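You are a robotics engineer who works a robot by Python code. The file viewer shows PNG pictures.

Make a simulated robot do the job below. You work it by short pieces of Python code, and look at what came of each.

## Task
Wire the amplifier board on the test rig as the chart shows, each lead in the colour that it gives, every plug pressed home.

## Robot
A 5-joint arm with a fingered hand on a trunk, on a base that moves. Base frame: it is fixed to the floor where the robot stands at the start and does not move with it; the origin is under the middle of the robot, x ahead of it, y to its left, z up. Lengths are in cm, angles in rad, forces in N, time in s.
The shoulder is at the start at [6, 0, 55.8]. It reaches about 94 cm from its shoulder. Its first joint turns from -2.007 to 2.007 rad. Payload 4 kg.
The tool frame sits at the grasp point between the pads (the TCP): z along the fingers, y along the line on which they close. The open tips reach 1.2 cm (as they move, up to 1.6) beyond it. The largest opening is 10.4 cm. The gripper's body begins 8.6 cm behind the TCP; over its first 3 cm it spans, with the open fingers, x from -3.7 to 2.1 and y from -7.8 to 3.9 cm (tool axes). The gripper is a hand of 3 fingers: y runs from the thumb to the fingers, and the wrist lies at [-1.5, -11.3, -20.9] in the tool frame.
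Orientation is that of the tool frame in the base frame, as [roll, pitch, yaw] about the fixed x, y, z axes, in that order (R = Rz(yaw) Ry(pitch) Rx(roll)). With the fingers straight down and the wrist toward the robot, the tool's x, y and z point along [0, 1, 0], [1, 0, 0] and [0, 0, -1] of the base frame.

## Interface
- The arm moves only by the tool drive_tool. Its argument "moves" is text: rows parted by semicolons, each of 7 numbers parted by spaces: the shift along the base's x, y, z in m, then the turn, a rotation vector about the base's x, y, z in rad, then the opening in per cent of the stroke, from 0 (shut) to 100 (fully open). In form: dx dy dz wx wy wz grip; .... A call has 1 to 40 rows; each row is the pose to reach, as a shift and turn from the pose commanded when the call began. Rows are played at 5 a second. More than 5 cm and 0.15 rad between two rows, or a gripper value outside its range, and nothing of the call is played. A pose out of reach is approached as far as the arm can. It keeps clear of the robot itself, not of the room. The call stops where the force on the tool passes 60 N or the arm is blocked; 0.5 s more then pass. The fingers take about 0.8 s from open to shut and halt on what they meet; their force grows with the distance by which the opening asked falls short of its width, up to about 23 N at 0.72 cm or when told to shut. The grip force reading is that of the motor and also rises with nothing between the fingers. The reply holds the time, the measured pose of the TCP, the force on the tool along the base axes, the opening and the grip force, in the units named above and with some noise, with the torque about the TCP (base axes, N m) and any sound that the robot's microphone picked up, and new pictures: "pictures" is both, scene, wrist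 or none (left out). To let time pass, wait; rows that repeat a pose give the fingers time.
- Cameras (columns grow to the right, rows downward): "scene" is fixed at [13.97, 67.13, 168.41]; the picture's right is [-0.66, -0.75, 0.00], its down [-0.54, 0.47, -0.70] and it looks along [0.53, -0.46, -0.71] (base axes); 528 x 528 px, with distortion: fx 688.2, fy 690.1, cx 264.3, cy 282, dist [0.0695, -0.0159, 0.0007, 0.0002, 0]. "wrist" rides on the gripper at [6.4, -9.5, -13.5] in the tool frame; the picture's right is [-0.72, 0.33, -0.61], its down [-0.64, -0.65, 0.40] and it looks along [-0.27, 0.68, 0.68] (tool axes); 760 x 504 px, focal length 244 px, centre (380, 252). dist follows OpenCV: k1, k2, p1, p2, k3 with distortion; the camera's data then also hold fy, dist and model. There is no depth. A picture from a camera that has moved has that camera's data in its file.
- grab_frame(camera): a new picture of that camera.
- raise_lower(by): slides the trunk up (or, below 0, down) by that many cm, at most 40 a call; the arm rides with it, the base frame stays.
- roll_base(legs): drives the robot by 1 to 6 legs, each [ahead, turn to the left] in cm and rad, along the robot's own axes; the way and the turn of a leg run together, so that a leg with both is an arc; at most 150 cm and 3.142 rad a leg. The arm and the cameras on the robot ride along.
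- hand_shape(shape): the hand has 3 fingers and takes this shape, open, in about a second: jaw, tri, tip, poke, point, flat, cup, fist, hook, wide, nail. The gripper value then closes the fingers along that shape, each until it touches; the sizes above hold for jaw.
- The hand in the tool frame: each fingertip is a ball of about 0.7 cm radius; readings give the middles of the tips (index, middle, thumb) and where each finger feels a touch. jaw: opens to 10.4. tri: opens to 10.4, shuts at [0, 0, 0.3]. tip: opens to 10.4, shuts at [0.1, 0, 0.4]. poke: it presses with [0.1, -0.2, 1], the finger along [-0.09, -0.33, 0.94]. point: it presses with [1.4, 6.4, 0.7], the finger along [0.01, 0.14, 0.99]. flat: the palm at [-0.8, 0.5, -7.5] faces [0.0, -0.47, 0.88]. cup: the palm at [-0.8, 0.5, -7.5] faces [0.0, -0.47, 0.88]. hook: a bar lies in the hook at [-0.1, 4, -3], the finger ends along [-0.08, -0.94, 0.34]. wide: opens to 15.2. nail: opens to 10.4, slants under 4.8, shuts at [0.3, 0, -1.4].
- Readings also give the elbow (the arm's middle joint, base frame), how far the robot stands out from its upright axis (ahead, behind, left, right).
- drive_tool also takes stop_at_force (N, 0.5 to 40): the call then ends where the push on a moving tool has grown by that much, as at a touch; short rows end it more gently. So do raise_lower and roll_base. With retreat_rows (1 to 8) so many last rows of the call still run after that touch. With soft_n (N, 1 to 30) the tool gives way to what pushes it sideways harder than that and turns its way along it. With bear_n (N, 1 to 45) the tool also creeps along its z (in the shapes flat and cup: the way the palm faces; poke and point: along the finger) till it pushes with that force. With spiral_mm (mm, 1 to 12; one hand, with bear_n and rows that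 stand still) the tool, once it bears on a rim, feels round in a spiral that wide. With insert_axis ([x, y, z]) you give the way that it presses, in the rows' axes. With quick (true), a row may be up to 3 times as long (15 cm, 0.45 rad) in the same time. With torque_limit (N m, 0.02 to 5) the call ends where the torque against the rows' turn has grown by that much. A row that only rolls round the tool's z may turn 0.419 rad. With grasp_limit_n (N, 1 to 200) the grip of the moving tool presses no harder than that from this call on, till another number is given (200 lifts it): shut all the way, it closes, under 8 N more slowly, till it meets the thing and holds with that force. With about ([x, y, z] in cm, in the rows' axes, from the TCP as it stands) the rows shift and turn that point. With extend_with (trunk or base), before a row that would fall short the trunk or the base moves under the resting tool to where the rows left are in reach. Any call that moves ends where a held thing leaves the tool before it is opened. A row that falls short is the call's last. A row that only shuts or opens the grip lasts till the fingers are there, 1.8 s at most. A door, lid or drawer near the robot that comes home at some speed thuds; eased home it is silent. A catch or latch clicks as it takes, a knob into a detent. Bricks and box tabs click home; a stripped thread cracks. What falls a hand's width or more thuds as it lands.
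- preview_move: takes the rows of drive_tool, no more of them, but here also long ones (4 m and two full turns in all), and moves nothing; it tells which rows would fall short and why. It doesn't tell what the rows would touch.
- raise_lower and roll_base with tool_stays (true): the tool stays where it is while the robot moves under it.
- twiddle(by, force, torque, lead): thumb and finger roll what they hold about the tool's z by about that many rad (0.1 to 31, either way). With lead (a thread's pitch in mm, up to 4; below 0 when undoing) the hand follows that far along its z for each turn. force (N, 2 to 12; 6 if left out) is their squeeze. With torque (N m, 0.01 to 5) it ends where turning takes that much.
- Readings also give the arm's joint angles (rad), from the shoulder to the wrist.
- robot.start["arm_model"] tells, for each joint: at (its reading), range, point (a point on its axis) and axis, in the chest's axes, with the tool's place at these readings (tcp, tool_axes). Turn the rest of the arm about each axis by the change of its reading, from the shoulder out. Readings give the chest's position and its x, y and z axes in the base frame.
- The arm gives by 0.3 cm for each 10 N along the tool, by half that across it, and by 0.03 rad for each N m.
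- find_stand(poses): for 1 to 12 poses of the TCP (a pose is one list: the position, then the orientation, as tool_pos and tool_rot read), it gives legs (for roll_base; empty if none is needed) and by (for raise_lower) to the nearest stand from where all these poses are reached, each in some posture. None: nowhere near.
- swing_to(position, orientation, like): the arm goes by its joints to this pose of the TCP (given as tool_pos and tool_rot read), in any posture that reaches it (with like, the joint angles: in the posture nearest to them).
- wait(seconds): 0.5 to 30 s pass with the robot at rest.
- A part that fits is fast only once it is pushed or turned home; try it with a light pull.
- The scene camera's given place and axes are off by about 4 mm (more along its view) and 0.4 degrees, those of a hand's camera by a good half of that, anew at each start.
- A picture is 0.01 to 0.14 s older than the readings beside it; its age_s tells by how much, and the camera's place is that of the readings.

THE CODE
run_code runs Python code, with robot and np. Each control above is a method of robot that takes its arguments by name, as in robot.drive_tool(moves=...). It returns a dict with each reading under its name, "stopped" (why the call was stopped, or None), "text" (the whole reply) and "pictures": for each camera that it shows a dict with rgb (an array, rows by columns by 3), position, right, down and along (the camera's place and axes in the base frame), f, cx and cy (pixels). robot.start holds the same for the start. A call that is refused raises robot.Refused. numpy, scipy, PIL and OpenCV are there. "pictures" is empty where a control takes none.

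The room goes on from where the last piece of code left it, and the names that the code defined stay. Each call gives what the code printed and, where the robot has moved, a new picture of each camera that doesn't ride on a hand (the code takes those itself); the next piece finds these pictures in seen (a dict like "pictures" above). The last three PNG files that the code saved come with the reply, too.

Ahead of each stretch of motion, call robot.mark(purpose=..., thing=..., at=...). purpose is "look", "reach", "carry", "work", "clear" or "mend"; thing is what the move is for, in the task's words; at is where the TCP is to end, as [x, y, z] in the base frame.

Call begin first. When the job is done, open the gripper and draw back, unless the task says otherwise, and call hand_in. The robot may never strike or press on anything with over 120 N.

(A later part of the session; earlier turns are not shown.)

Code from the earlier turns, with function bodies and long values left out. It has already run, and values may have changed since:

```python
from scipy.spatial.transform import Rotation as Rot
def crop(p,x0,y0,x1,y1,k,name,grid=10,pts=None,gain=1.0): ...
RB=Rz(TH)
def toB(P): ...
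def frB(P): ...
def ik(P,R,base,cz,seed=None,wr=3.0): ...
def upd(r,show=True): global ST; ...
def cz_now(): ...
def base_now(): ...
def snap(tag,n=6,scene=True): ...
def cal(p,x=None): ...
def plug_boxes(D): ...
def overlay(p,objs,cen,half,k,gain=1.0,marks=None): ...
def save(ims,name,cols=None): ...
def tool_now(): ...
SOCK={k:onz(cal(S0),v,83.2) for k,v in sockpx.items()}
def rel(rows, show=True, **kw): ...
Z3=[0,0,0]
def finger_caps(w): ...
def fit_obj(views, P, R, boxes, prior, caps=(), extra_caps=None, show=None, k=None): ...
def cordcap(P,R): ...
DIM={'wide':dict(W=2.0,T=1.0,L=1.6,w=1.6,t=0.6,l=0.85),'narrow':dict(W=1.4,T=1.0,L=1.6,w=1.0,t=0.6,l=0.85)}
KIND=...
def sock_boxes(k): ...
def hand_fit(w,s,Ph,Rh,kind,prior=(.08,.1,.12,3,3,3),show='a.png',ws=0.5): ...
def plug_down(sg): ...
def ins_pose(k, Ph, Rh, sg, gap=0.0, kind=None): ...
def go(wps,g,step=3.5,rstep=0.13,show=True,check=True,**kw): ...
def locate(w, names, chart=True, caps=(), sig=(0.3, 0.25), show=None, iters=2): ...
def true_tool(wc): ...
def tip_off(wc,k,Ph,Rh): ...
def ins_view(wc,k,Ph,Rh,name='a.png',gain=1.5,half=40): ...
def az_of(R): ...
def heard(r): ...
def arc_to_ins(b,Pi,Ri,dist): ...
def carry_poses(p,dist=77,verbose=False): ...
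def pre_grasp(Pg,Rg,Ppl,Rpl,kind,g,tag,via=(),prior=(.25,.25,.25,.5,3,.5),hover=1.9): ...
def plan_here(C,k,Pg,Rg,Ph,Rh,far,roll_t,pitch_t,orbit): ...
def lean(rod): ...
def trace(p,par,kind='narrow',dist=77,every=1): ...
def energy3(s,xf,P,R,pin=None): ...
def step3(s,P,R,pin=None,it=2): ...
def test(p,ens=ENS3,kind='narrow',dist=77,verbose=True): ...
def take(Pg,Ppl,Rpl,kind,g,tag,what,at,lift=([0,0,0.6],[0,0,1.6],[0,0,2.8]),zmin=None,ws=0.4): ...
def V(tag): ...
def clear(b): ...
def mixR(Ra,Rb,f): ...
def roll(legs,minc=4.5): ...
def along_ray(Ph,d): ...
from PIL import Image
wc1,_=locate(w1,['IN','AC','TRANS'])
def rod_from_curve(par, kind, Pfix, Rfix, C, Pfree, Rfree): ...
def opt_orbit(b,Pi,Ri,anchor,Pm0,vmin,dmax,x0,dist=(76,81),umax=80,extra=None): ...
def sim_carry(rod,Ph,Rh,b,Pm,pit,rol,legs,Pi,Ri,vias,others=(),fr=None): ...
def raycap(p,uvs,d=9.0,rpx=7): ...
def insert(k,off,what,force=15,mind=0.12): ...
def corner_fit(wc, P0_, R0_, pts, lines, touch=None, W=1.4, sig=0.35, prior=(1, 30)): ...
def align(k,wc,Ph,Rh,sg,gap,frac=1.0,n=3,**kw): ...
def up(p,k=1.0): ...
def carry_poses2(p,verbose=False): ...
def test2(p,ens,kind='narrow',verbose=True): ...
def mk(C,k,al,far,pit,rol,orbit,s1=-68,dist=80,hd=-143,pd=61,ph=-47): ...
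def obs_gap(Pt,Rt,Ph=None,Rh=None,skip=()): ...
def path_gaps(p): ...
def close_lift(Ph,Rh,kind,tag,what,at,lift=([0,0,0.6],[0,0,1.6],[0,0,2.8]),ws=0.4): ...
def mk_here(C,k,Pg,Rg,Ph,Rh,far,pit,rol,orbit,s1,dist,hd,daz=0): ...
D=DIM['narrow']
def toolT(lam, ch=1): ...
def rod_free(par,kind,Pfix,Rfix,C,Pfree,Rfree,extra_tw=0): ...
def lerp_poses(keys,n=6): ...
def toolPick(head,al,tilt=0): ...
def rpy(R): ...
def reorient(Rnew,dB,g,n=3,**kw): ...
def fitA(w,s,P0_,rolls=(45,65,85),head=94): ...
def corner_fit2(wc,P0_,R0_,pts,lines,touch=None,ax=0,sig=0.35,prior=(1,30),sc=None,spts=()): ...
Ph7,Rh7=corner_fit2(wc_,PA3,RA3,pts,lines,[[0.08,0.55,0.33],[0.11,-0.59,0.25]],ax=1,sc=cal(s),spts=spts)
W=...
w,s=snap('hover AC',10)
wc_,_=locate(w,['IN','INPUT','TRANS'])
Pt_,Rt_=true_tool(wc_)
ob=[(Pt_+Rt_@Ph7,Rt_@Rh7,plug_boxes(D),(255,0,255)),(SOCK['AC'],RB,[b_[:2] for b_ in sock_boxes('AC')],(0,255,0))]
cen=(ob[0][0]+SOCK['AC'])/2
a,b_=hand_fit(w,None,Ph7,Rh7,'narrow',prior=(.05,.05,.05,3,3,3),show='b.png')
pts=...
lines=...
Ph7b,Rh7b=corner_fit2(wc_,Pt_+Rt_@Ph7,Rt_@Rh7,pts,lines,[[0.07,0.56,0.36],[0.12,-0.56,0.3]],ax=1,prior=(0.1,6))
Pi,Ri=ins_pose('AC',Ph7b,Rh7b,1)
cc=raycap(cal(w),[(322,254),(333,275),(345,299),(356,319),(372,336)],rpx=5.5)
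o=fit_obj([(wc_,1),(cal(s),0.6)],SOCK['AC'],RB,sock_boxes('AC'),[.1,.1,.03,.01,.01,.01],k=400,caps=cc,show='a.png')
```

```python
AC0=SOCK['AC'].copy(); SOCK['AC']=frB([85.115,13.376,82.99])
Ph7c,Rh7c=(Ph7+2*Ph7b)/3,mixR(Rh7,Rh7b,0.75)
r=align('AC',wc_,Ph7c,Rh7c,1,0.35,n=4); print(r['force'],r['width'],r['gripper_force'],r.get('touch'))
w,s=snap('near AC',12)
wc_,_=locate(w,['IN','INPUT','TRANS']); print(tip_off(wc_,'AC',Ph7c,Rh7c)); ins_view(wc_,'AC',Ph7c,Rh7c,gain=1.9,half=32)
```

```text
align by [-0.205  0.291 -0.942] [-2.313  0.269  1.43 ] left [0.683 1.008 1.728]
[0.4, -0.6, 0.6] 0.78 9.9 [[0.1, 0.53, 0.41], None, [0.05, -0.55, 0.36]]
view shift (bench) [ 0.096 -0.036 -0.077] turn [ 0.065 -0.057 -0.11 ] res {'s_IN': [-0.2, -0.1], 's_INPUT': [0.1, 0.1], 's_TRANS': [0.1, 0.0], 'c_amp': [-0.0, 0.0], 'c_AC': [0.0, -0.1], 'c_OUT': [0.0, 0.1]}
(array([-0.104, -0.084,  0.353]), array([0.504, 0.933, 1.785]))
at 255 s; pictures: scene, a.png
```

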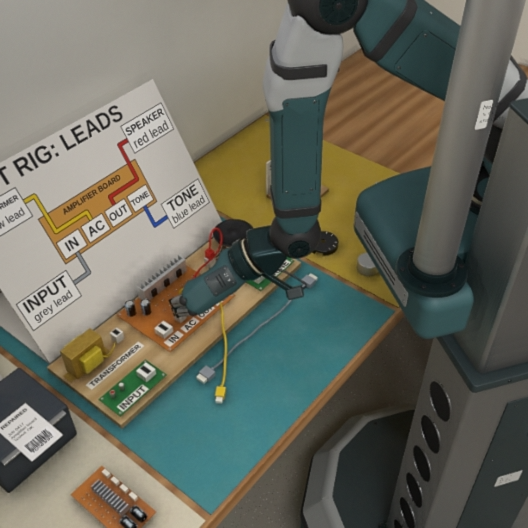

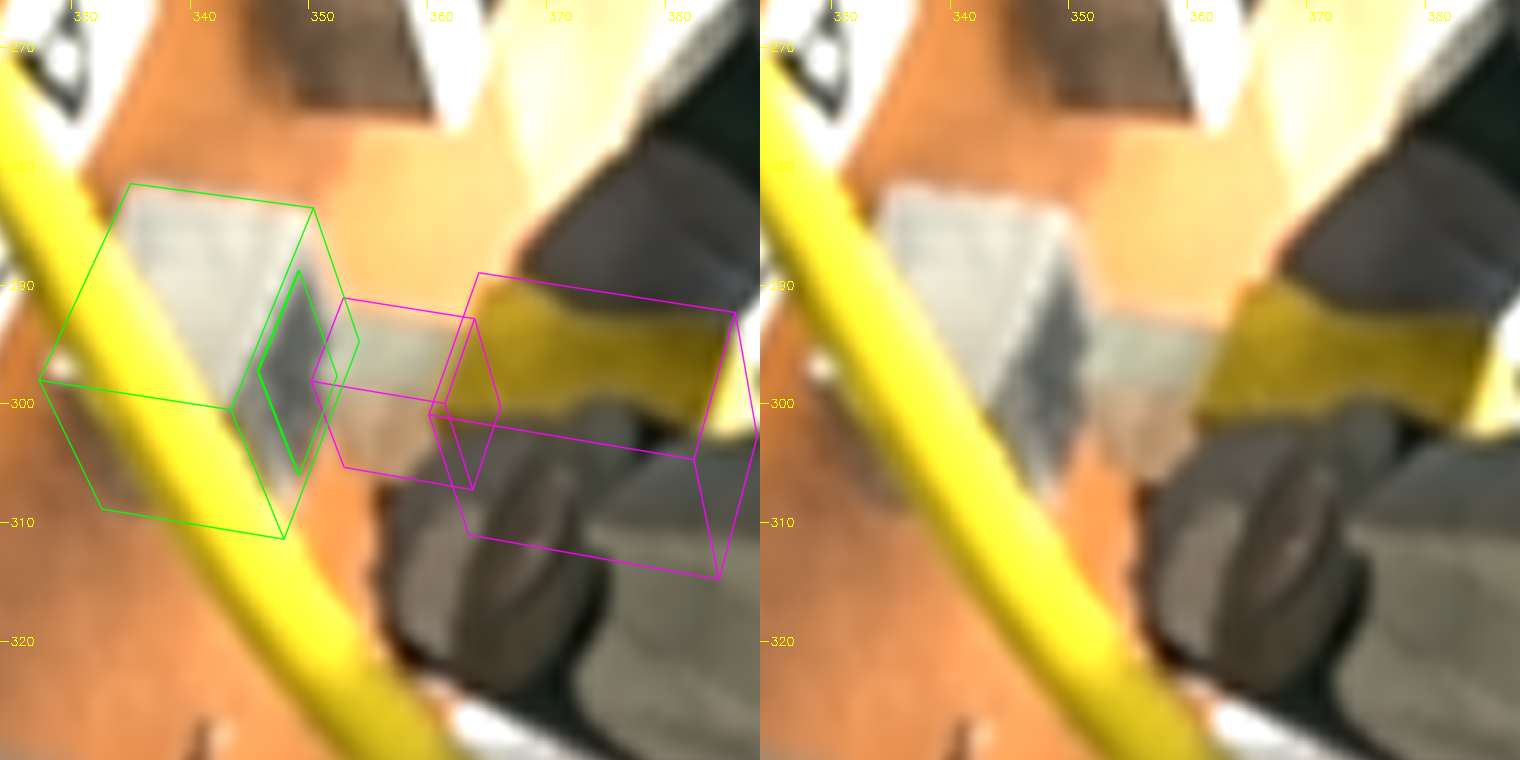

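```python
r=rel([(Z3,Z3,0)]*2,show=False,grasp_limit_n=6); print(r['gripper_force'],r['width'])
r=rel([(Z3,Z3,0)]*2,show=False,grasp_limit_n=200); print(r['gripper_force'],r['width'],r.get('touch'),r['fingertips'])
w,s=snap('near AC2',16)
wc_,_=locate(w,['IN','INPUT','TRANS']); Pt_,Rt_=true_tool(wc_)
_=crop(w,340,282,392,315,28,'a.png',grid=5,gain=2.0)
a,b_=hand_fit(w,None,Ph7c,Rh7c,'narrow',prior=(.05,.05,.05,3,3,3),show='b.png'); print(tip_off(wc_,'AC',a,b_))
```

```text
3.0 0.66
10.5 0.43 [[0.13, 0.49, 0.4], None, [0.12, -0.61, 0.28]] [[0.08, 0.87, 0.36], [-0.84, -0.18, -5.74], [0.02, -1.07, 0.26]]
view shift (bench) [ 0.103 -0.025 -0.089] turn [ 0.078 -0.077 -0.098] res {'s_IN': [-0.2, -0.1], 's_INPUT': [0.1, 0.1], 's_TRANS': [0.1, -0.0], 'c_amp': [-0.1, -0.0], 'c_AC': [0.1, -0.0], 'c_OUT': [-0.0, 0.1]}
moved in hand [ 0.053  0.042 -0.077  3.704 -4.795 -4.96 ] sd [0.04  0.034 0.019 1.856 1.639 2.707] [11.0]
(array([ 0.003, -0.119,  0.459]), array([-3.049, -3.974,  6.733]))
at 256 s; pictures: scene, a.png, b.png
```

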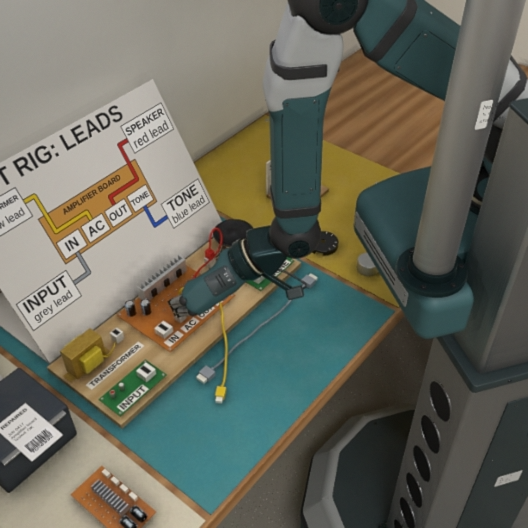

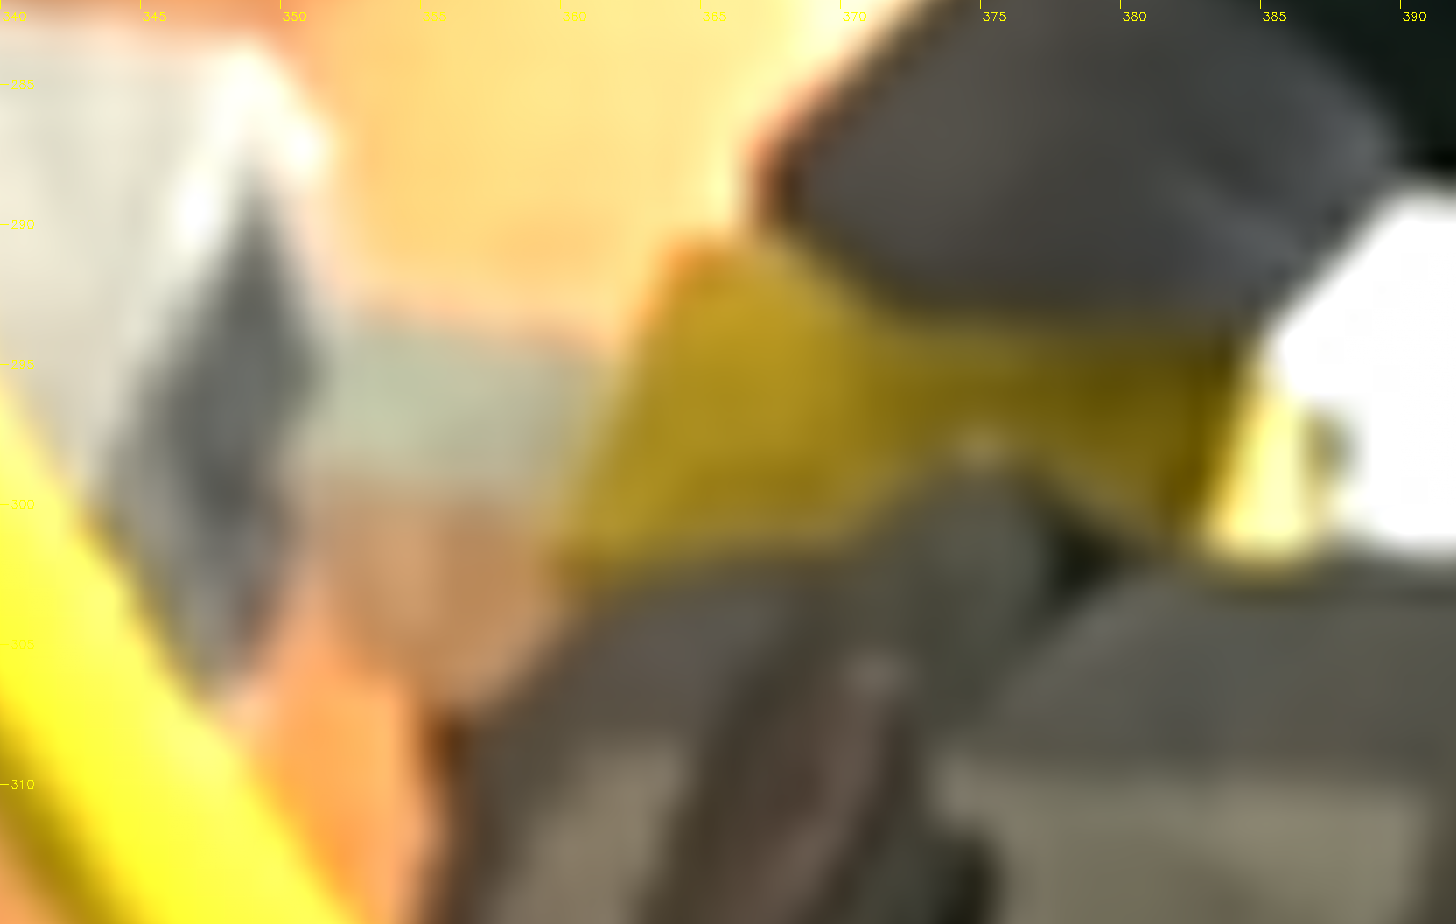

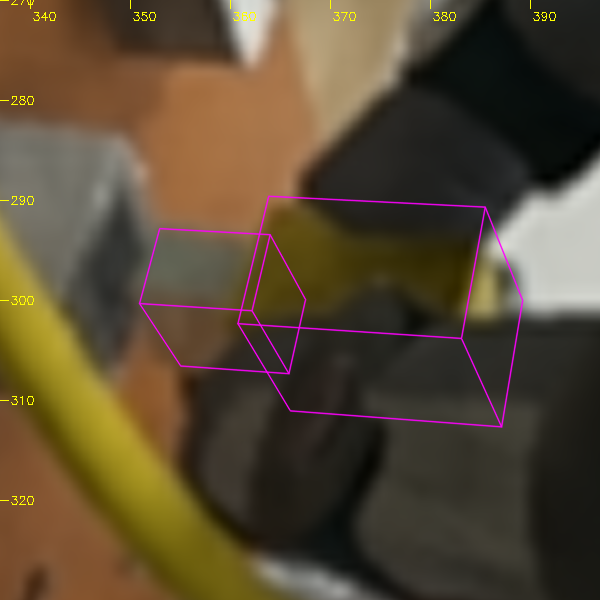

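```python
pts=[((.7,.5,.8),(364.0,290.2)),((.7,-.5,.8),(359.6,302.3)),((.5,.3,1.65),(352.6,292.9)),((.5,-.3,1.65),(350.2,299.0)),((-.5,-.3,1.65),(353.2,305.8))]
lines=[((.7,.5,-.8),(.7,-.5,-.8),(383.0,301.0)),((.7,.5,-.8),(.7,-.5,-.8),(384.6,295)),((.5,.3,.8),(.5,.3,1.65),(360,294.3)),((.5,-.3,.8),(.5,-.3,1.65),(358,300.3)),((.7,.5,.8),(.7,.5,-.8),(367,290.7))]
Ph7d,Rh7d=corner_fit2(wc_,Pt_+Rt_@Ph7c,Rt_@Rh7c,pts,lines,[[0.11,0.51,0.4],[0.1,-0.58,0.31]],ax=1,prior=(0.08,5))
print(tip_off(wc_,'AC',Ph7d,Rh7d)); ins_view(wc_,'AC',Ph7d,Rh7d,gain=1.9,half=28)
cc=raycap(cal(w),[(324,274),(335,294),(346,313),(358,329)],rpx=5.5)
o=fit_obj([(wc_,1)],SOCK['AC'],RB,sock_boxes('AC'),[.05,.05,.03,.01,.01,.01],k=400,caps=cc+raycap(cal(w),[(355,298),(380,298)],rpx=6)); print(toB(o[0]))
```

```text
res [-0.3 -0.1 -0.1  0.   0.4 -1.8 -0.6  1.1  0.2  1.4 -0.  -0.4  2.4 -1.3 -0.2  0.5] sd [0.05 0.05 0.02] [1.1 0.8 1.4] pose [85.149 13.268 84.991] [ 60.45   88.268 -32.936]
touch in plug axes [[0.18, 0.58, 0.27], [0.37, -0.5, 0.26]]
(array([ 0.059, -0.065,  0.352]), array([ 1.481, -0.898,  3.386]))
[85.144 13.426 83.008]
at 256 s; pictures: a.png
```

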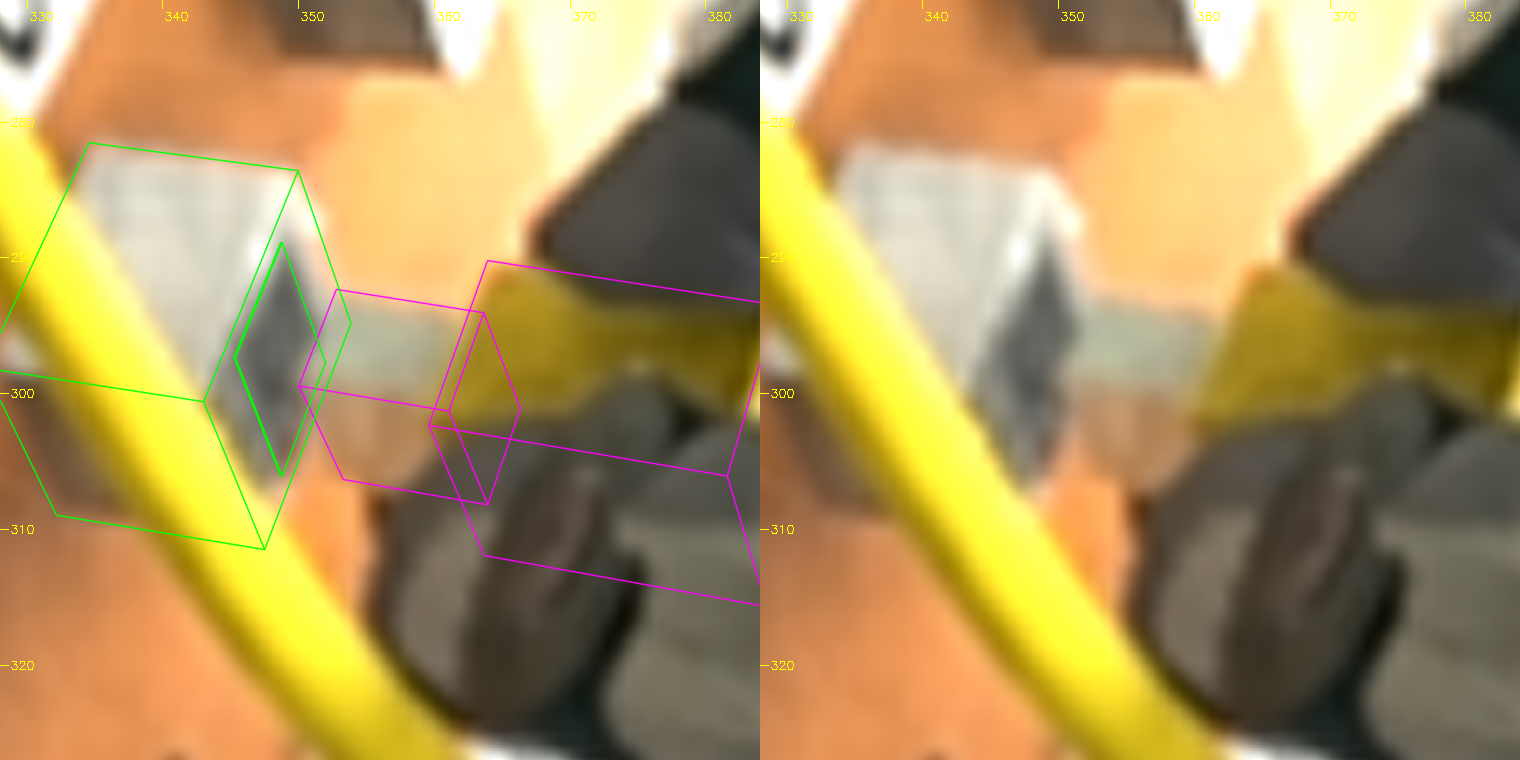

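```python
off=np.array([0.045,-0.085,0.35]); P0_=tool_now()[0]
robot.mark(purpose='work',thing='yellow plug into AC',at=[float(x) for x in P0_-[0,0,1.2]])
zs=np.arange(0.1,off[2]+0.95,0.15)
r=rel([(frB([-off[0],-off[1],-z]),Z3,0) for z in zs],show=False,stop_at_force=6)
print(toB(tool_now()[0]-P0_),r['force'],r['torque'],heard(r),r['stopped'],r['width'],r['gripper_force'],r['fingertips'],r.get('touch'))
w,s=snap('in AC',16)
wc_,_=locate(w,['IN','INPUT','TRANS']); print(tip_off(wc_,'AC',Ph7d,Rh7d)); ins_view(wc_,'AC',Ph7d,Rh7d,gain=1.9,half=28)
```

```text
[-0.029  0.221 -0.656] [-0.2, 1.3, 1.6] [0.02, 0.01, -0.06] [] stopped in row 8: the force on the tool changed by as much as was asked; the commanded pose now lies on the row's line, as far along as the tool got 0.25 23.0 [[0.2, 0.93, 0.45], [-0.87, -0.16, -5.92], [-0.05, -0.9, 0.33]] [[0.1, 0.61, 0.37], None, [0.04, -0.45, 0.28]]
view shift (bench) [ 0.096 -0.1   -0.11 ] turn [-0.015 -0.043  0.025] res {'s_IN': [-0.2, -0.1], 's_INPUT': [-0.1, -0.2], 's_TRANS': [0.9, 1.0], 'c_amp': [-0.1, 0.0], 'c_IN': [-0.1, -0.2], 'c_AC': [0.0, -0.1], 'c_OUT': [0.0, 0.1]}
(array([ 0.006,  0.106, -0.332]), array([ 1.56 , -0.879,  3.5  ]))
at 258 s; pictures: scene, a.png
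```

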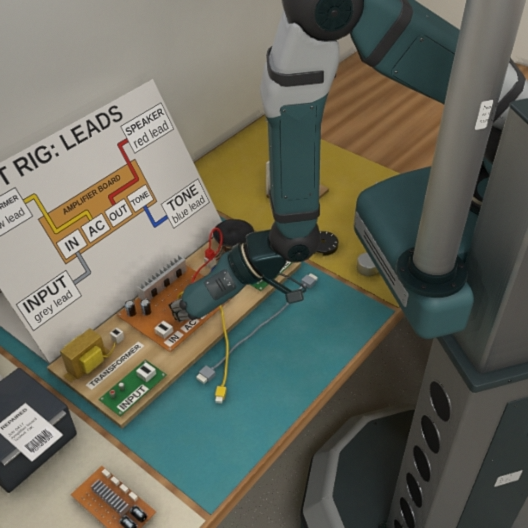

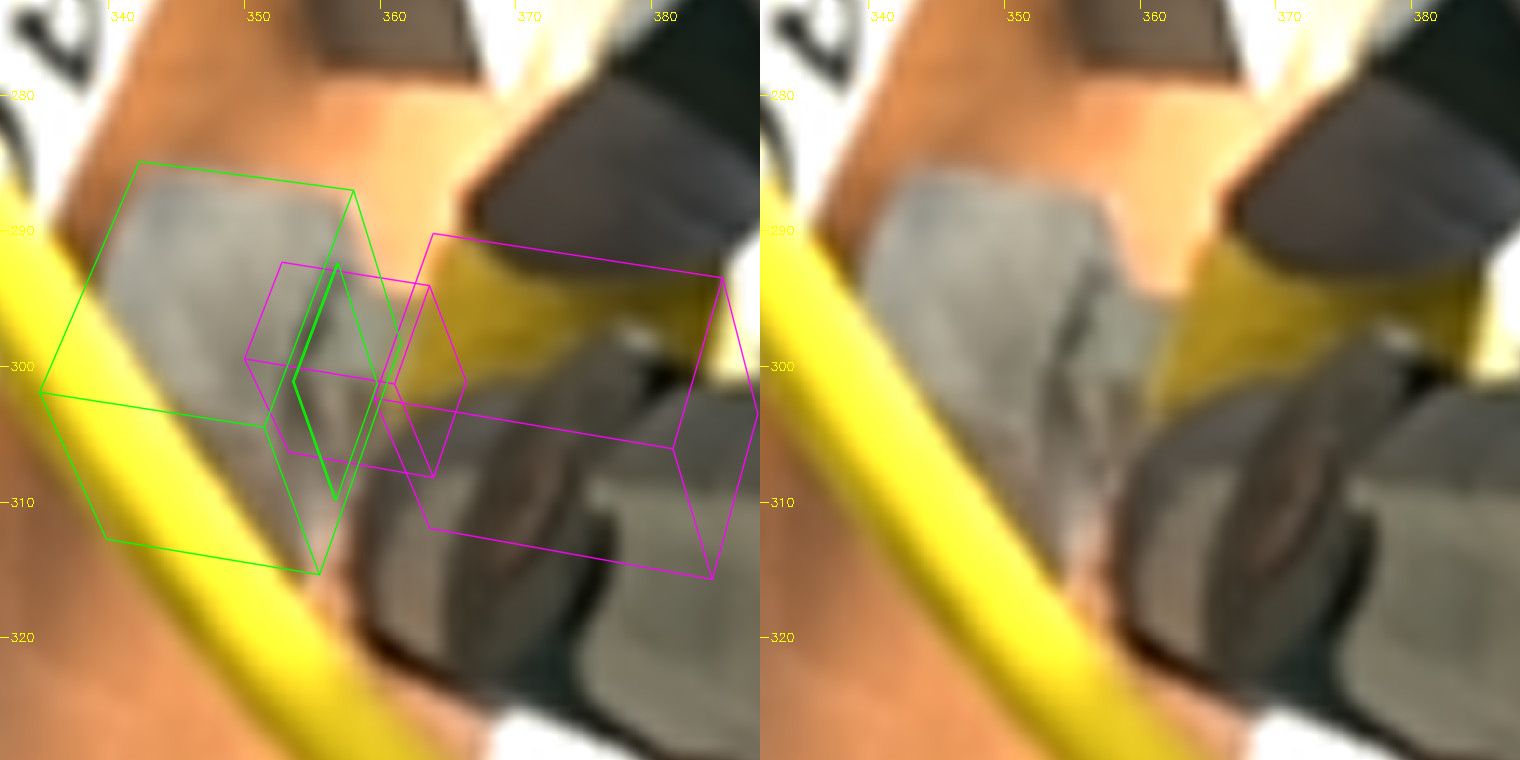

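```python
P0_=tool_now()[0]
r=rel([(frB([0,-0.04,0]),Z3,0)]*8,show=False,bear_n=18,insert_axis=[0,0,-1])
print(toB(tool_now()[0]-P0_),r['force'],r['torque'],r['width'],r['fingertips'],r.get('touch'),heard(r),r['stopped'])
w,s=snap('pressed AC',16); wc_,_=locate(w,['IN','INPUT'])
def seat_view(wc,k,half=30,gain=1.8,name='a.png'):
    D=DIM[KIND[k]]; ob=[(SOCK[k]+[0,0,D['L']/2],plug_down(1),plug_boxes(D)[:1],(255,0,255)),(SOCK[k],RB,[b_[:2] for b_ in sock_boxes(k)],(0,255,0))]
    save([overlay(wc,ob,SOCK[k]+[0,0,0.3],half,380/half,gain=gain),overlay(wc,[],SOCK[k]+[0,0,0.3],half,380/half,gain=gain)],name)
seat_view(wc_,'AC')
```

```text
[-0.179 -0.263 -0.934] [-3.0, 2.1, 14.2] [0.09, -0.04, -0.01] 0.19 [[0.06, 1.1, 0.5], [-0.87, -0.16, -5.92], [-0.46, -0.56, 0.09]] [[0.04, 0.87, 0.52], None, [-0.37, -0.11, 0.21]] ['heard: snap'] None
view shift (bench) [ 0.147  0.03  -0.047] turn [-0.054 -0.006  0.087] res {'s_IN': [-0.0, 0.0], 's_INPUT': [0.0, 0.1], 'c_amp': [-0.1, 0.1], 'c_IN': [-0.0, -0.2], 'c_AC': [0.1, -0.0], 'c_OUT': [-0.0, 0.0]}
at 260 s; pictures: scene, a.png
```

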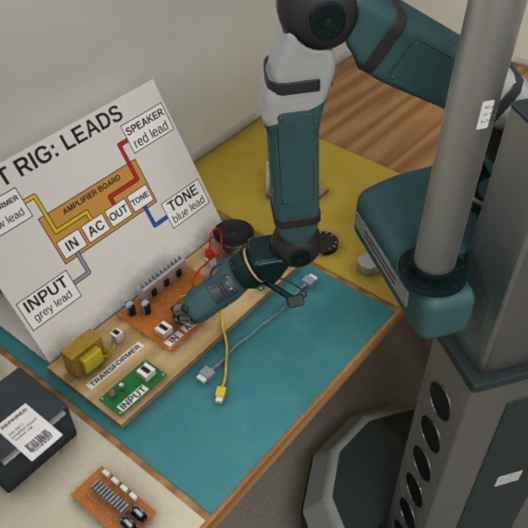

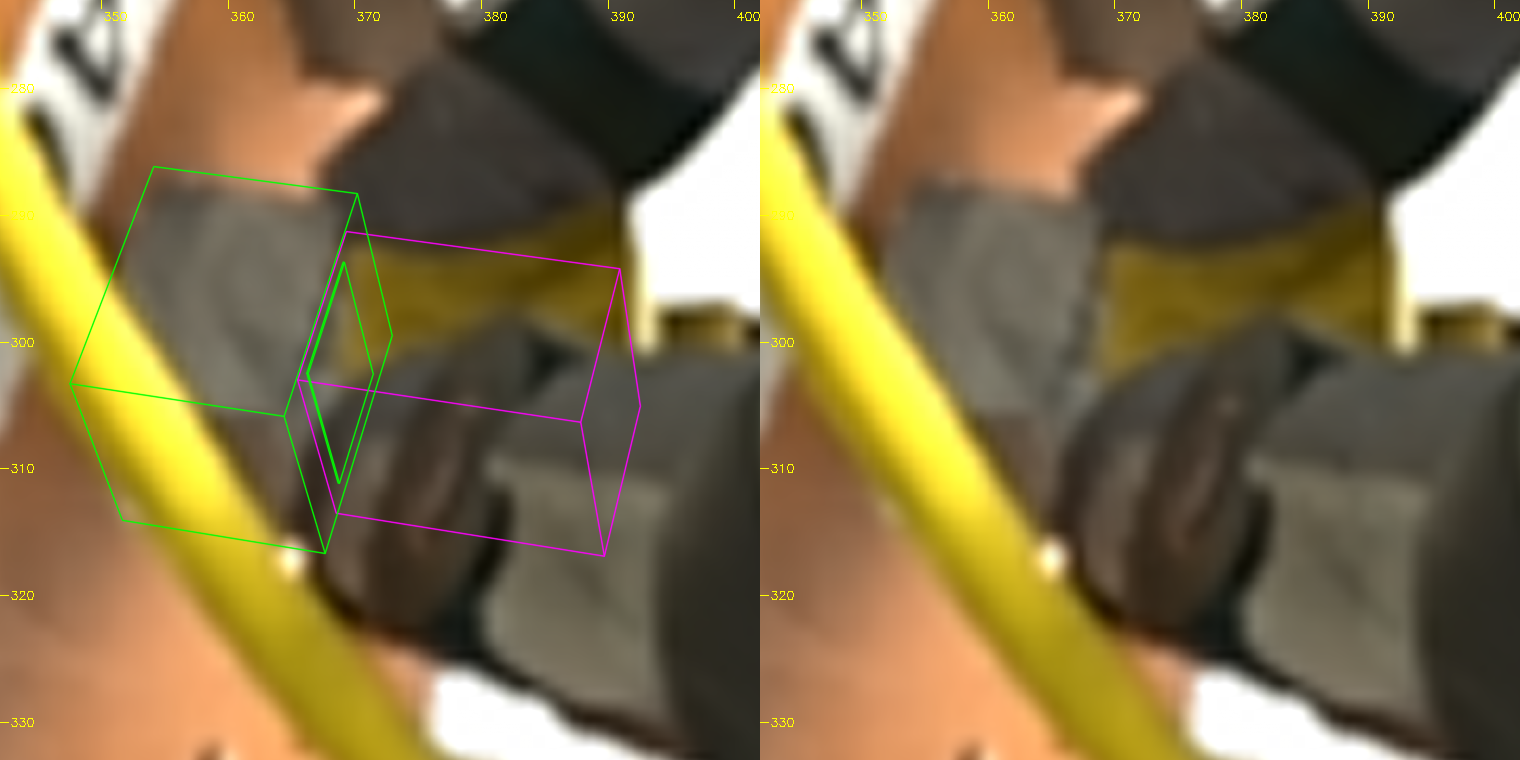

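```python
P0_=tool_now()[0]
r=rel([(Z3,Z3,0)]*6,show=False,bear_n=2,insert_axis=[0,0,1])
print(toB(tool_now()[0]-P0_),r['force'],r['torque'],r['width'],r['fingertips'],r.get('touch'),heard(r),r['stopped'])
w,s=snap('pulled AC',16); wc_,_=locate(w,['IN','INPUT']); seat_view(wc_,'AC')
```

```text
[0.257 0.202 0.347] [-3.1, 1.0, -2.5] [0.05, 0.06, 0.03] 0.16 [[0.13, 0.98, 0.48], [-0.87, -0.16, -5.92], [-0.3, -0.8, 0.19]] [[0.1, 0.75, 0.53], None, [-0.17, -0.31, 0.23]] [] None
view shift (bench) [ 0.008 -0.139 -0.08 ] turn [-0.031  0.061  0.013] res {'s_IN': [0.1, 0.1], 's_INPUT': [-0.1, -0.0], 'c_amp': [-0.1, 0.1], 'c_IN': [-0.0, -0.1], 'c_AC': [0.0, -0.1], 'c_OUT': [0.0, 0.0]}
at 262 s; pictures: scene, a.png
```

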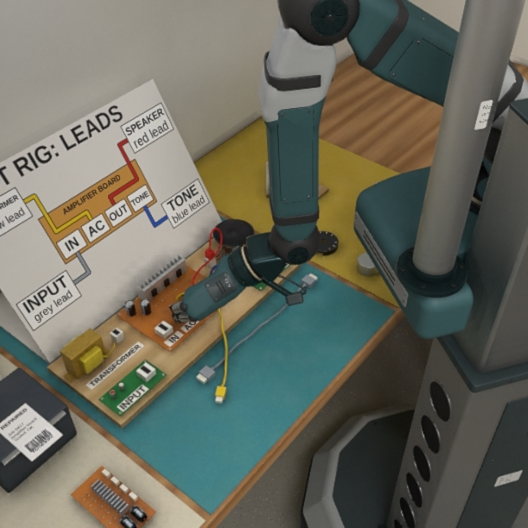

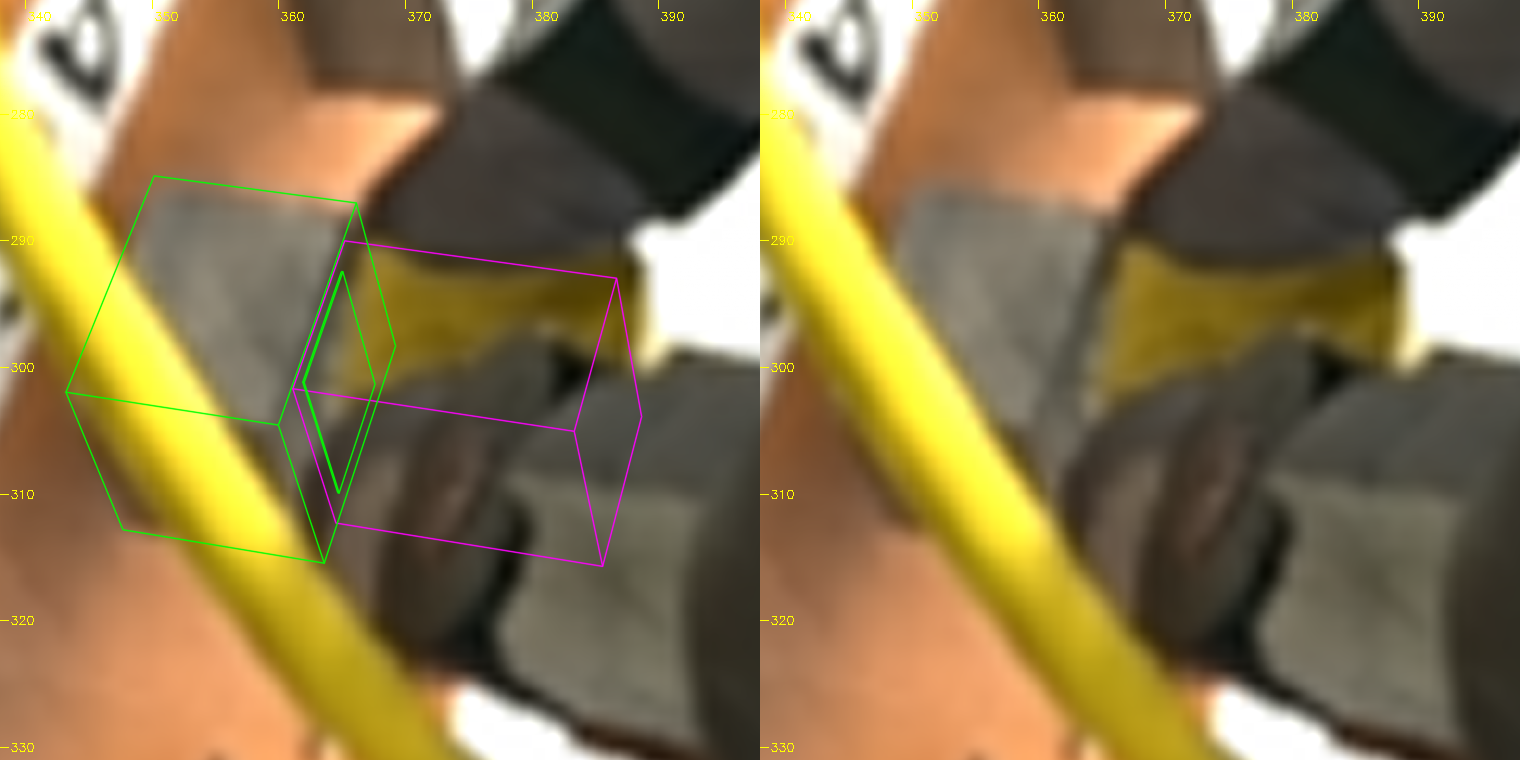

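```python
P,R=tool_now()
robot.mark(purpose='clear',thing='yellow plug in AC',at=[float(x) for x in P])
r=rel([(frB([-0.1,0,0]),Z3,19)],show=False); print(r['force'],r['width'],r.get('touch'),heard(r),r['fingertips'])
w,s=snap('released AC',16); wc_,_=locate(w,['IN','INPUT']); seat_view(wc_,'AC')
```

```text
[-0.4, 0.4, 0.2] 2.1 None [] [[0.03, 1.69, 0.38], [-0.85, -0.34, -4.65], [-0.04, -1.89, 0.29]]
view shift (bench) [ 0.058  0.014 -0.079] turn [0.021 0.047 0.094] res {'s_IN': [0.0, -0.0], 's_INPUT': [-0.0, 0.0], 'c_amp': [-0.1, -0.0], 'c_AC': [0.0, -0.1], 'c_OUT': [0.1, 0.1]}
at 263 s; pictures: scene, a.png
```

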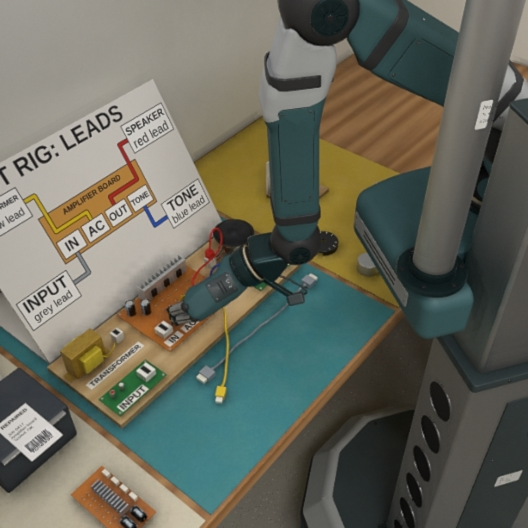

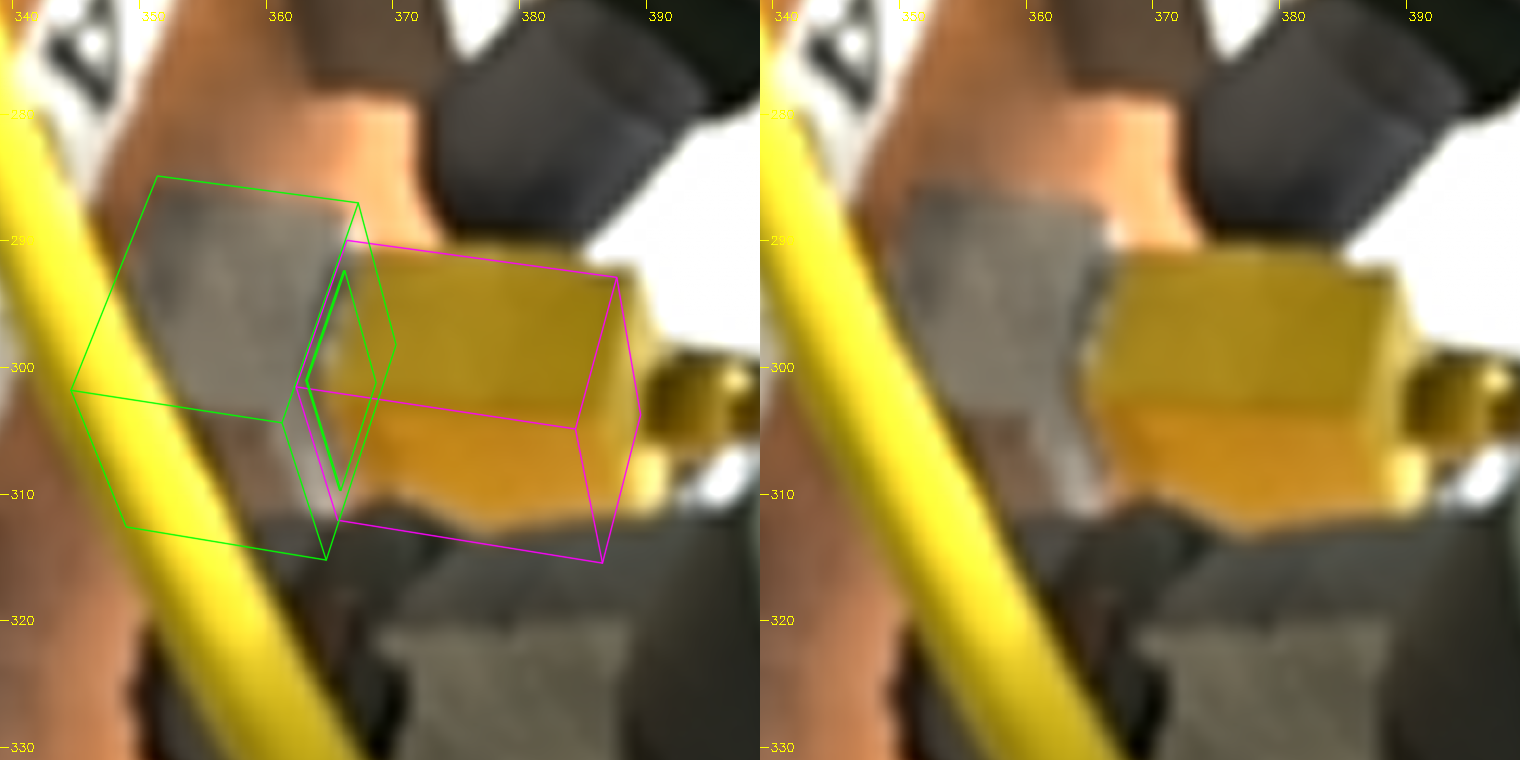

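```python
k='AC'
cc=raycap(cal(w),[(338,280),(347,298),(357,318),(364,331)],rpx=5.5)
o=fit_obj([(wc_,1)],SOCK[k]+[0,0,0.95],plug_down(1),plug_boxes(D)[:1],(.04,.04,.2,4,4,3),caps=finger_caps(w)+cc,extra_caps=cordcap,k=600,show='a.png')
print(toB(o[0]-SOCK[k])-[0,0,0.8],np.degrees(toB(Rot.from_matrix(o[1]@plug_down(1).T).as_rotvec())),o[3],o[4])
Pt_,Rt_=true_tool(wc_); print('tool',toB(Pt_),'pinch',toB(Pt_+Rt_@np.array([0.08,0,0.28])),toB(Rt_[:,1]),toB(Rt_[:,2]))
w0=V('OUT released')[0]; o0=fit_obj([(wc1,1)],SOCK['OUT']+[0,0,0.85],plug_down(1),plug_boxes(D)[:1],(.04,.04,.2,4,4,3),caps=finger_caps(w0),extra_caps=cordcap,k=600,show='b.png'); print('OUT',toB(o0[0]-SOCK['OUT'])-[0,0,0.8],o0[4])
```

```text
[-0.048  0.079  0.21 ] [-3.312 -4.029  9.278] [0.033 0.022 0.013 0.913 0.977 1.166] [9.3]
tool [84.509 13.277 83.746] pinch [84.643 13.291 83.488] [0.062 0.995 0.084] [ 0.685  0.019 -0.728]
OUT [-0.033 -0.02   0.057] [8.0]
at 263 s; pictures: a.png, b.png
```

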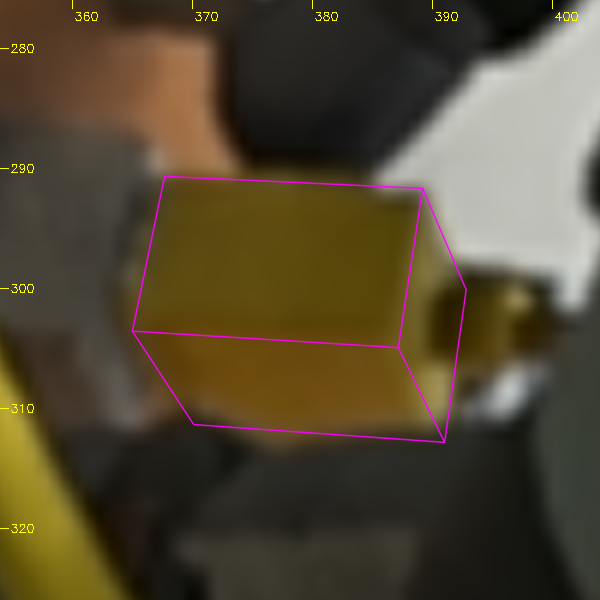

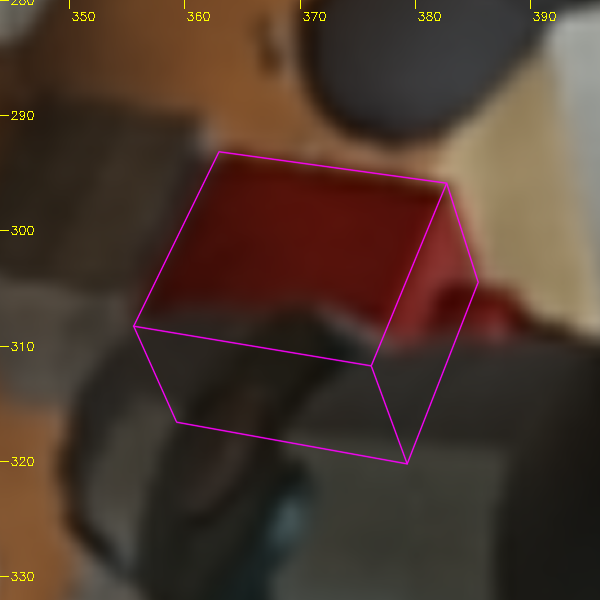

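```python
P,R=tool_now()
robot.mark(purpose='work',thing='yellow plug into AC',at=[float(x) for x in P+frB([0.43,0.13,0.6])])
d=np.array([0.43,0.13,0.8])
r=rel([(frB(d*0.6),Z3,19),(frB(d),Z3,17),(frB(d),Z3,13),(frB(d),Z3,0)],show=False); print(r['force'],r['width'],r['gripper_force'],r.get('touch'),heard(r))
r=rel([(Z3,Z3,0)],show=False) if r['gripper_force']<9 else r
P0_=tool_now()[0]
r=rel([(Z3,Z3,0)]*8,show=False,bear_n=16,insert_axis=[0,0,-1])
print(toB(tool_now()[0]-P0_),r['force'],r['torque'],r['width'],r['gripper_force'],r['fingertips'],r.get('touch'),heard(r),r['stopped'])
w,s=snap('pressed AC2',16); wc_,_=locate(w,['IN','INPUT']); seat_view(wc_,'AC')
```

```text
[-0.7, -1.9, 0.7] 1.09 23.3 [[0.08, 0.6, 0.23], None, [0.04, -0.44, 0.23]] []
[ 0.007  0.003 -0.651] [-2.6, -1.5, 14.9] [0.07, 0.01, -0.02] 1.06 23.1 [[0.08, 1.04, 0.34], [-0.7, -0.29, -5.83], [-0.24, -0.93, 0.05]] [[-0.04, 0.51, 0.25], None, [-0.23, -0.51, 0.12]] [] None
view shift (bench) [ 0.092 -0.052  0.113] turn [ 0.05  -0.012 -0.012] res {'s_IN': [0.0, -0.0], 's_INPUT': [-0.0, 0.0], 'c_amp': [-0.1, 0.0], 'c_AC': [0.1, -0.1], 'c_OUT': [0.0, 0.1]}
at 268 s; pictures: scene, a.png
```

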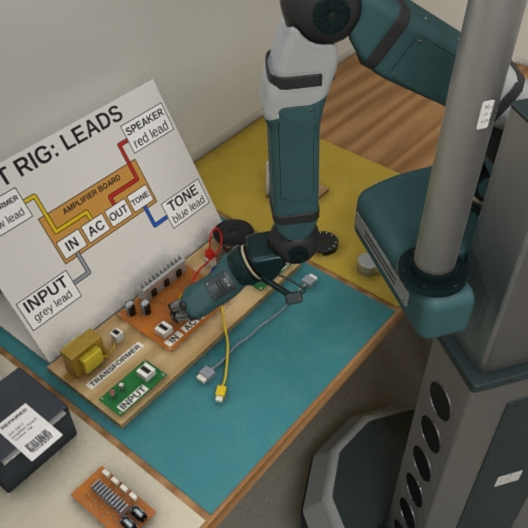

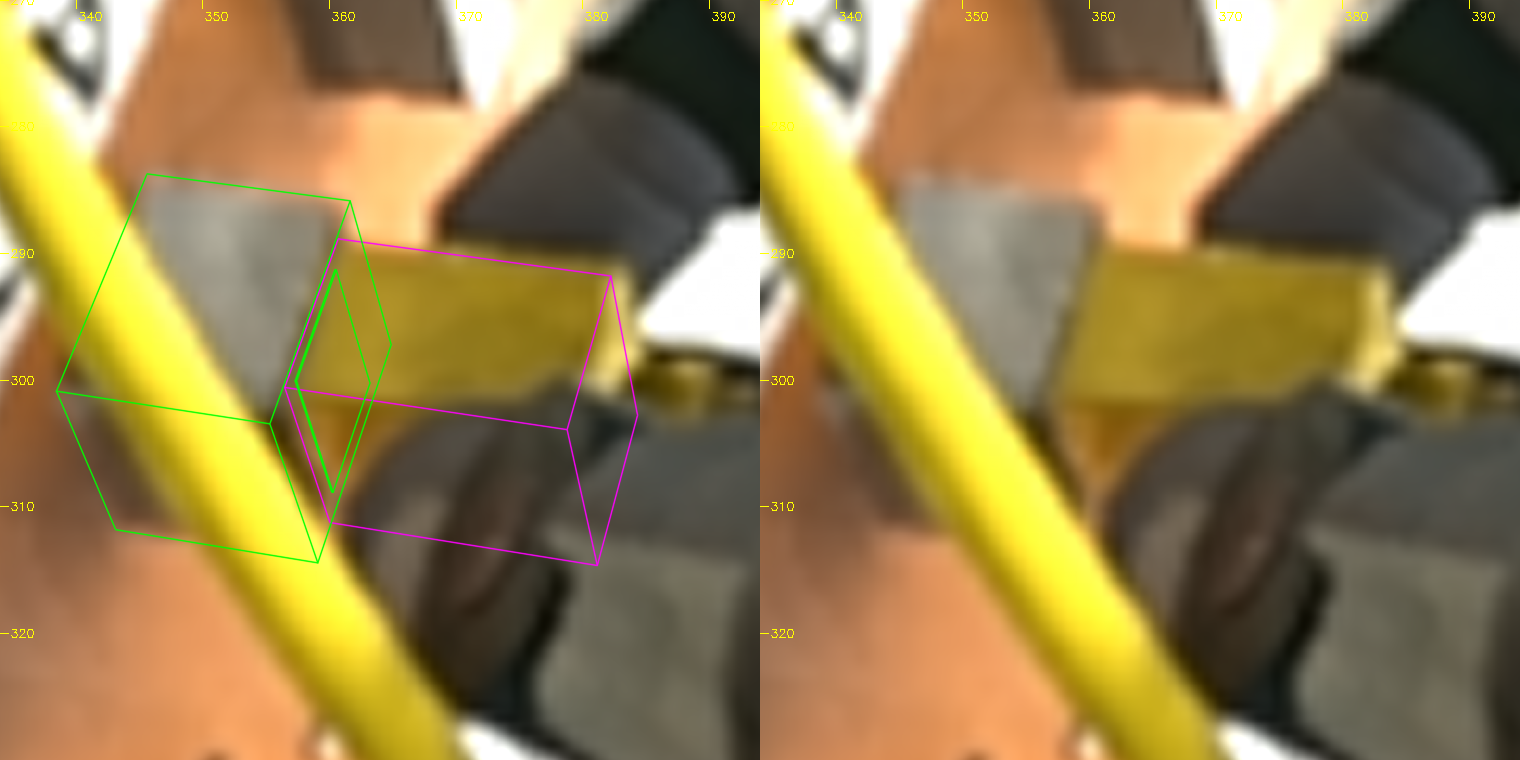

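```python
P,R=tool_now()
robot.mark(purpose='clear',thing='yellow plug in AC',at=[float(x) for x in P+frB([-4,1,6])])
r=rel([(frB([0,0,0.25]),Z3,8),(frB([-0.1,0,0.45]),Z3,20),(frB([-0.1,0,0.45]),Z3,20)],show=False); print(r['force'],r['width'],r.get('touch'),heard(r))
w,s=snap('released AC2',16); wc_,_=locate(w,['IN','INPUT']); seat_view(wc_,'AC')
o=fit_obj([(wc_,1)],SOCK[k]+[0,0,0.85],plug_down(1),plug_boxes(D)[:1],(.04,.04,.2,4,4,3),caps=finger_caps(w),extra_caps=cordcap,k=600)
print(toB(o[0]-SOCK[k])-[0,0,0.8],np.degrees(toB(Rot.from_matrix(o[1]@plug_down(1).T).as_rotvec())),o[4])
Image.fromarray(up(w,2)).save('b.png')
```

```text
[0.4, -1.1, 0.6] 2.06 None []
view shift (bench) [ 0.101 -0.048  0.06 ] turn [ 0.031 -0.011  0.   ] res {'s_IN': [-0.1, -0.0], 's_INPUT': [0.1, 0.0], 'c_amp': [-0.1, -0.1], 'c_AC': [0.1, -0.0], 'c_OUT': [0.1, 0.1]}
[-0.012  0.012  0.052] [-2.363 -1.046  0.208] [11.6]
at 269 s; pictures: scene, a.png, b.png
```

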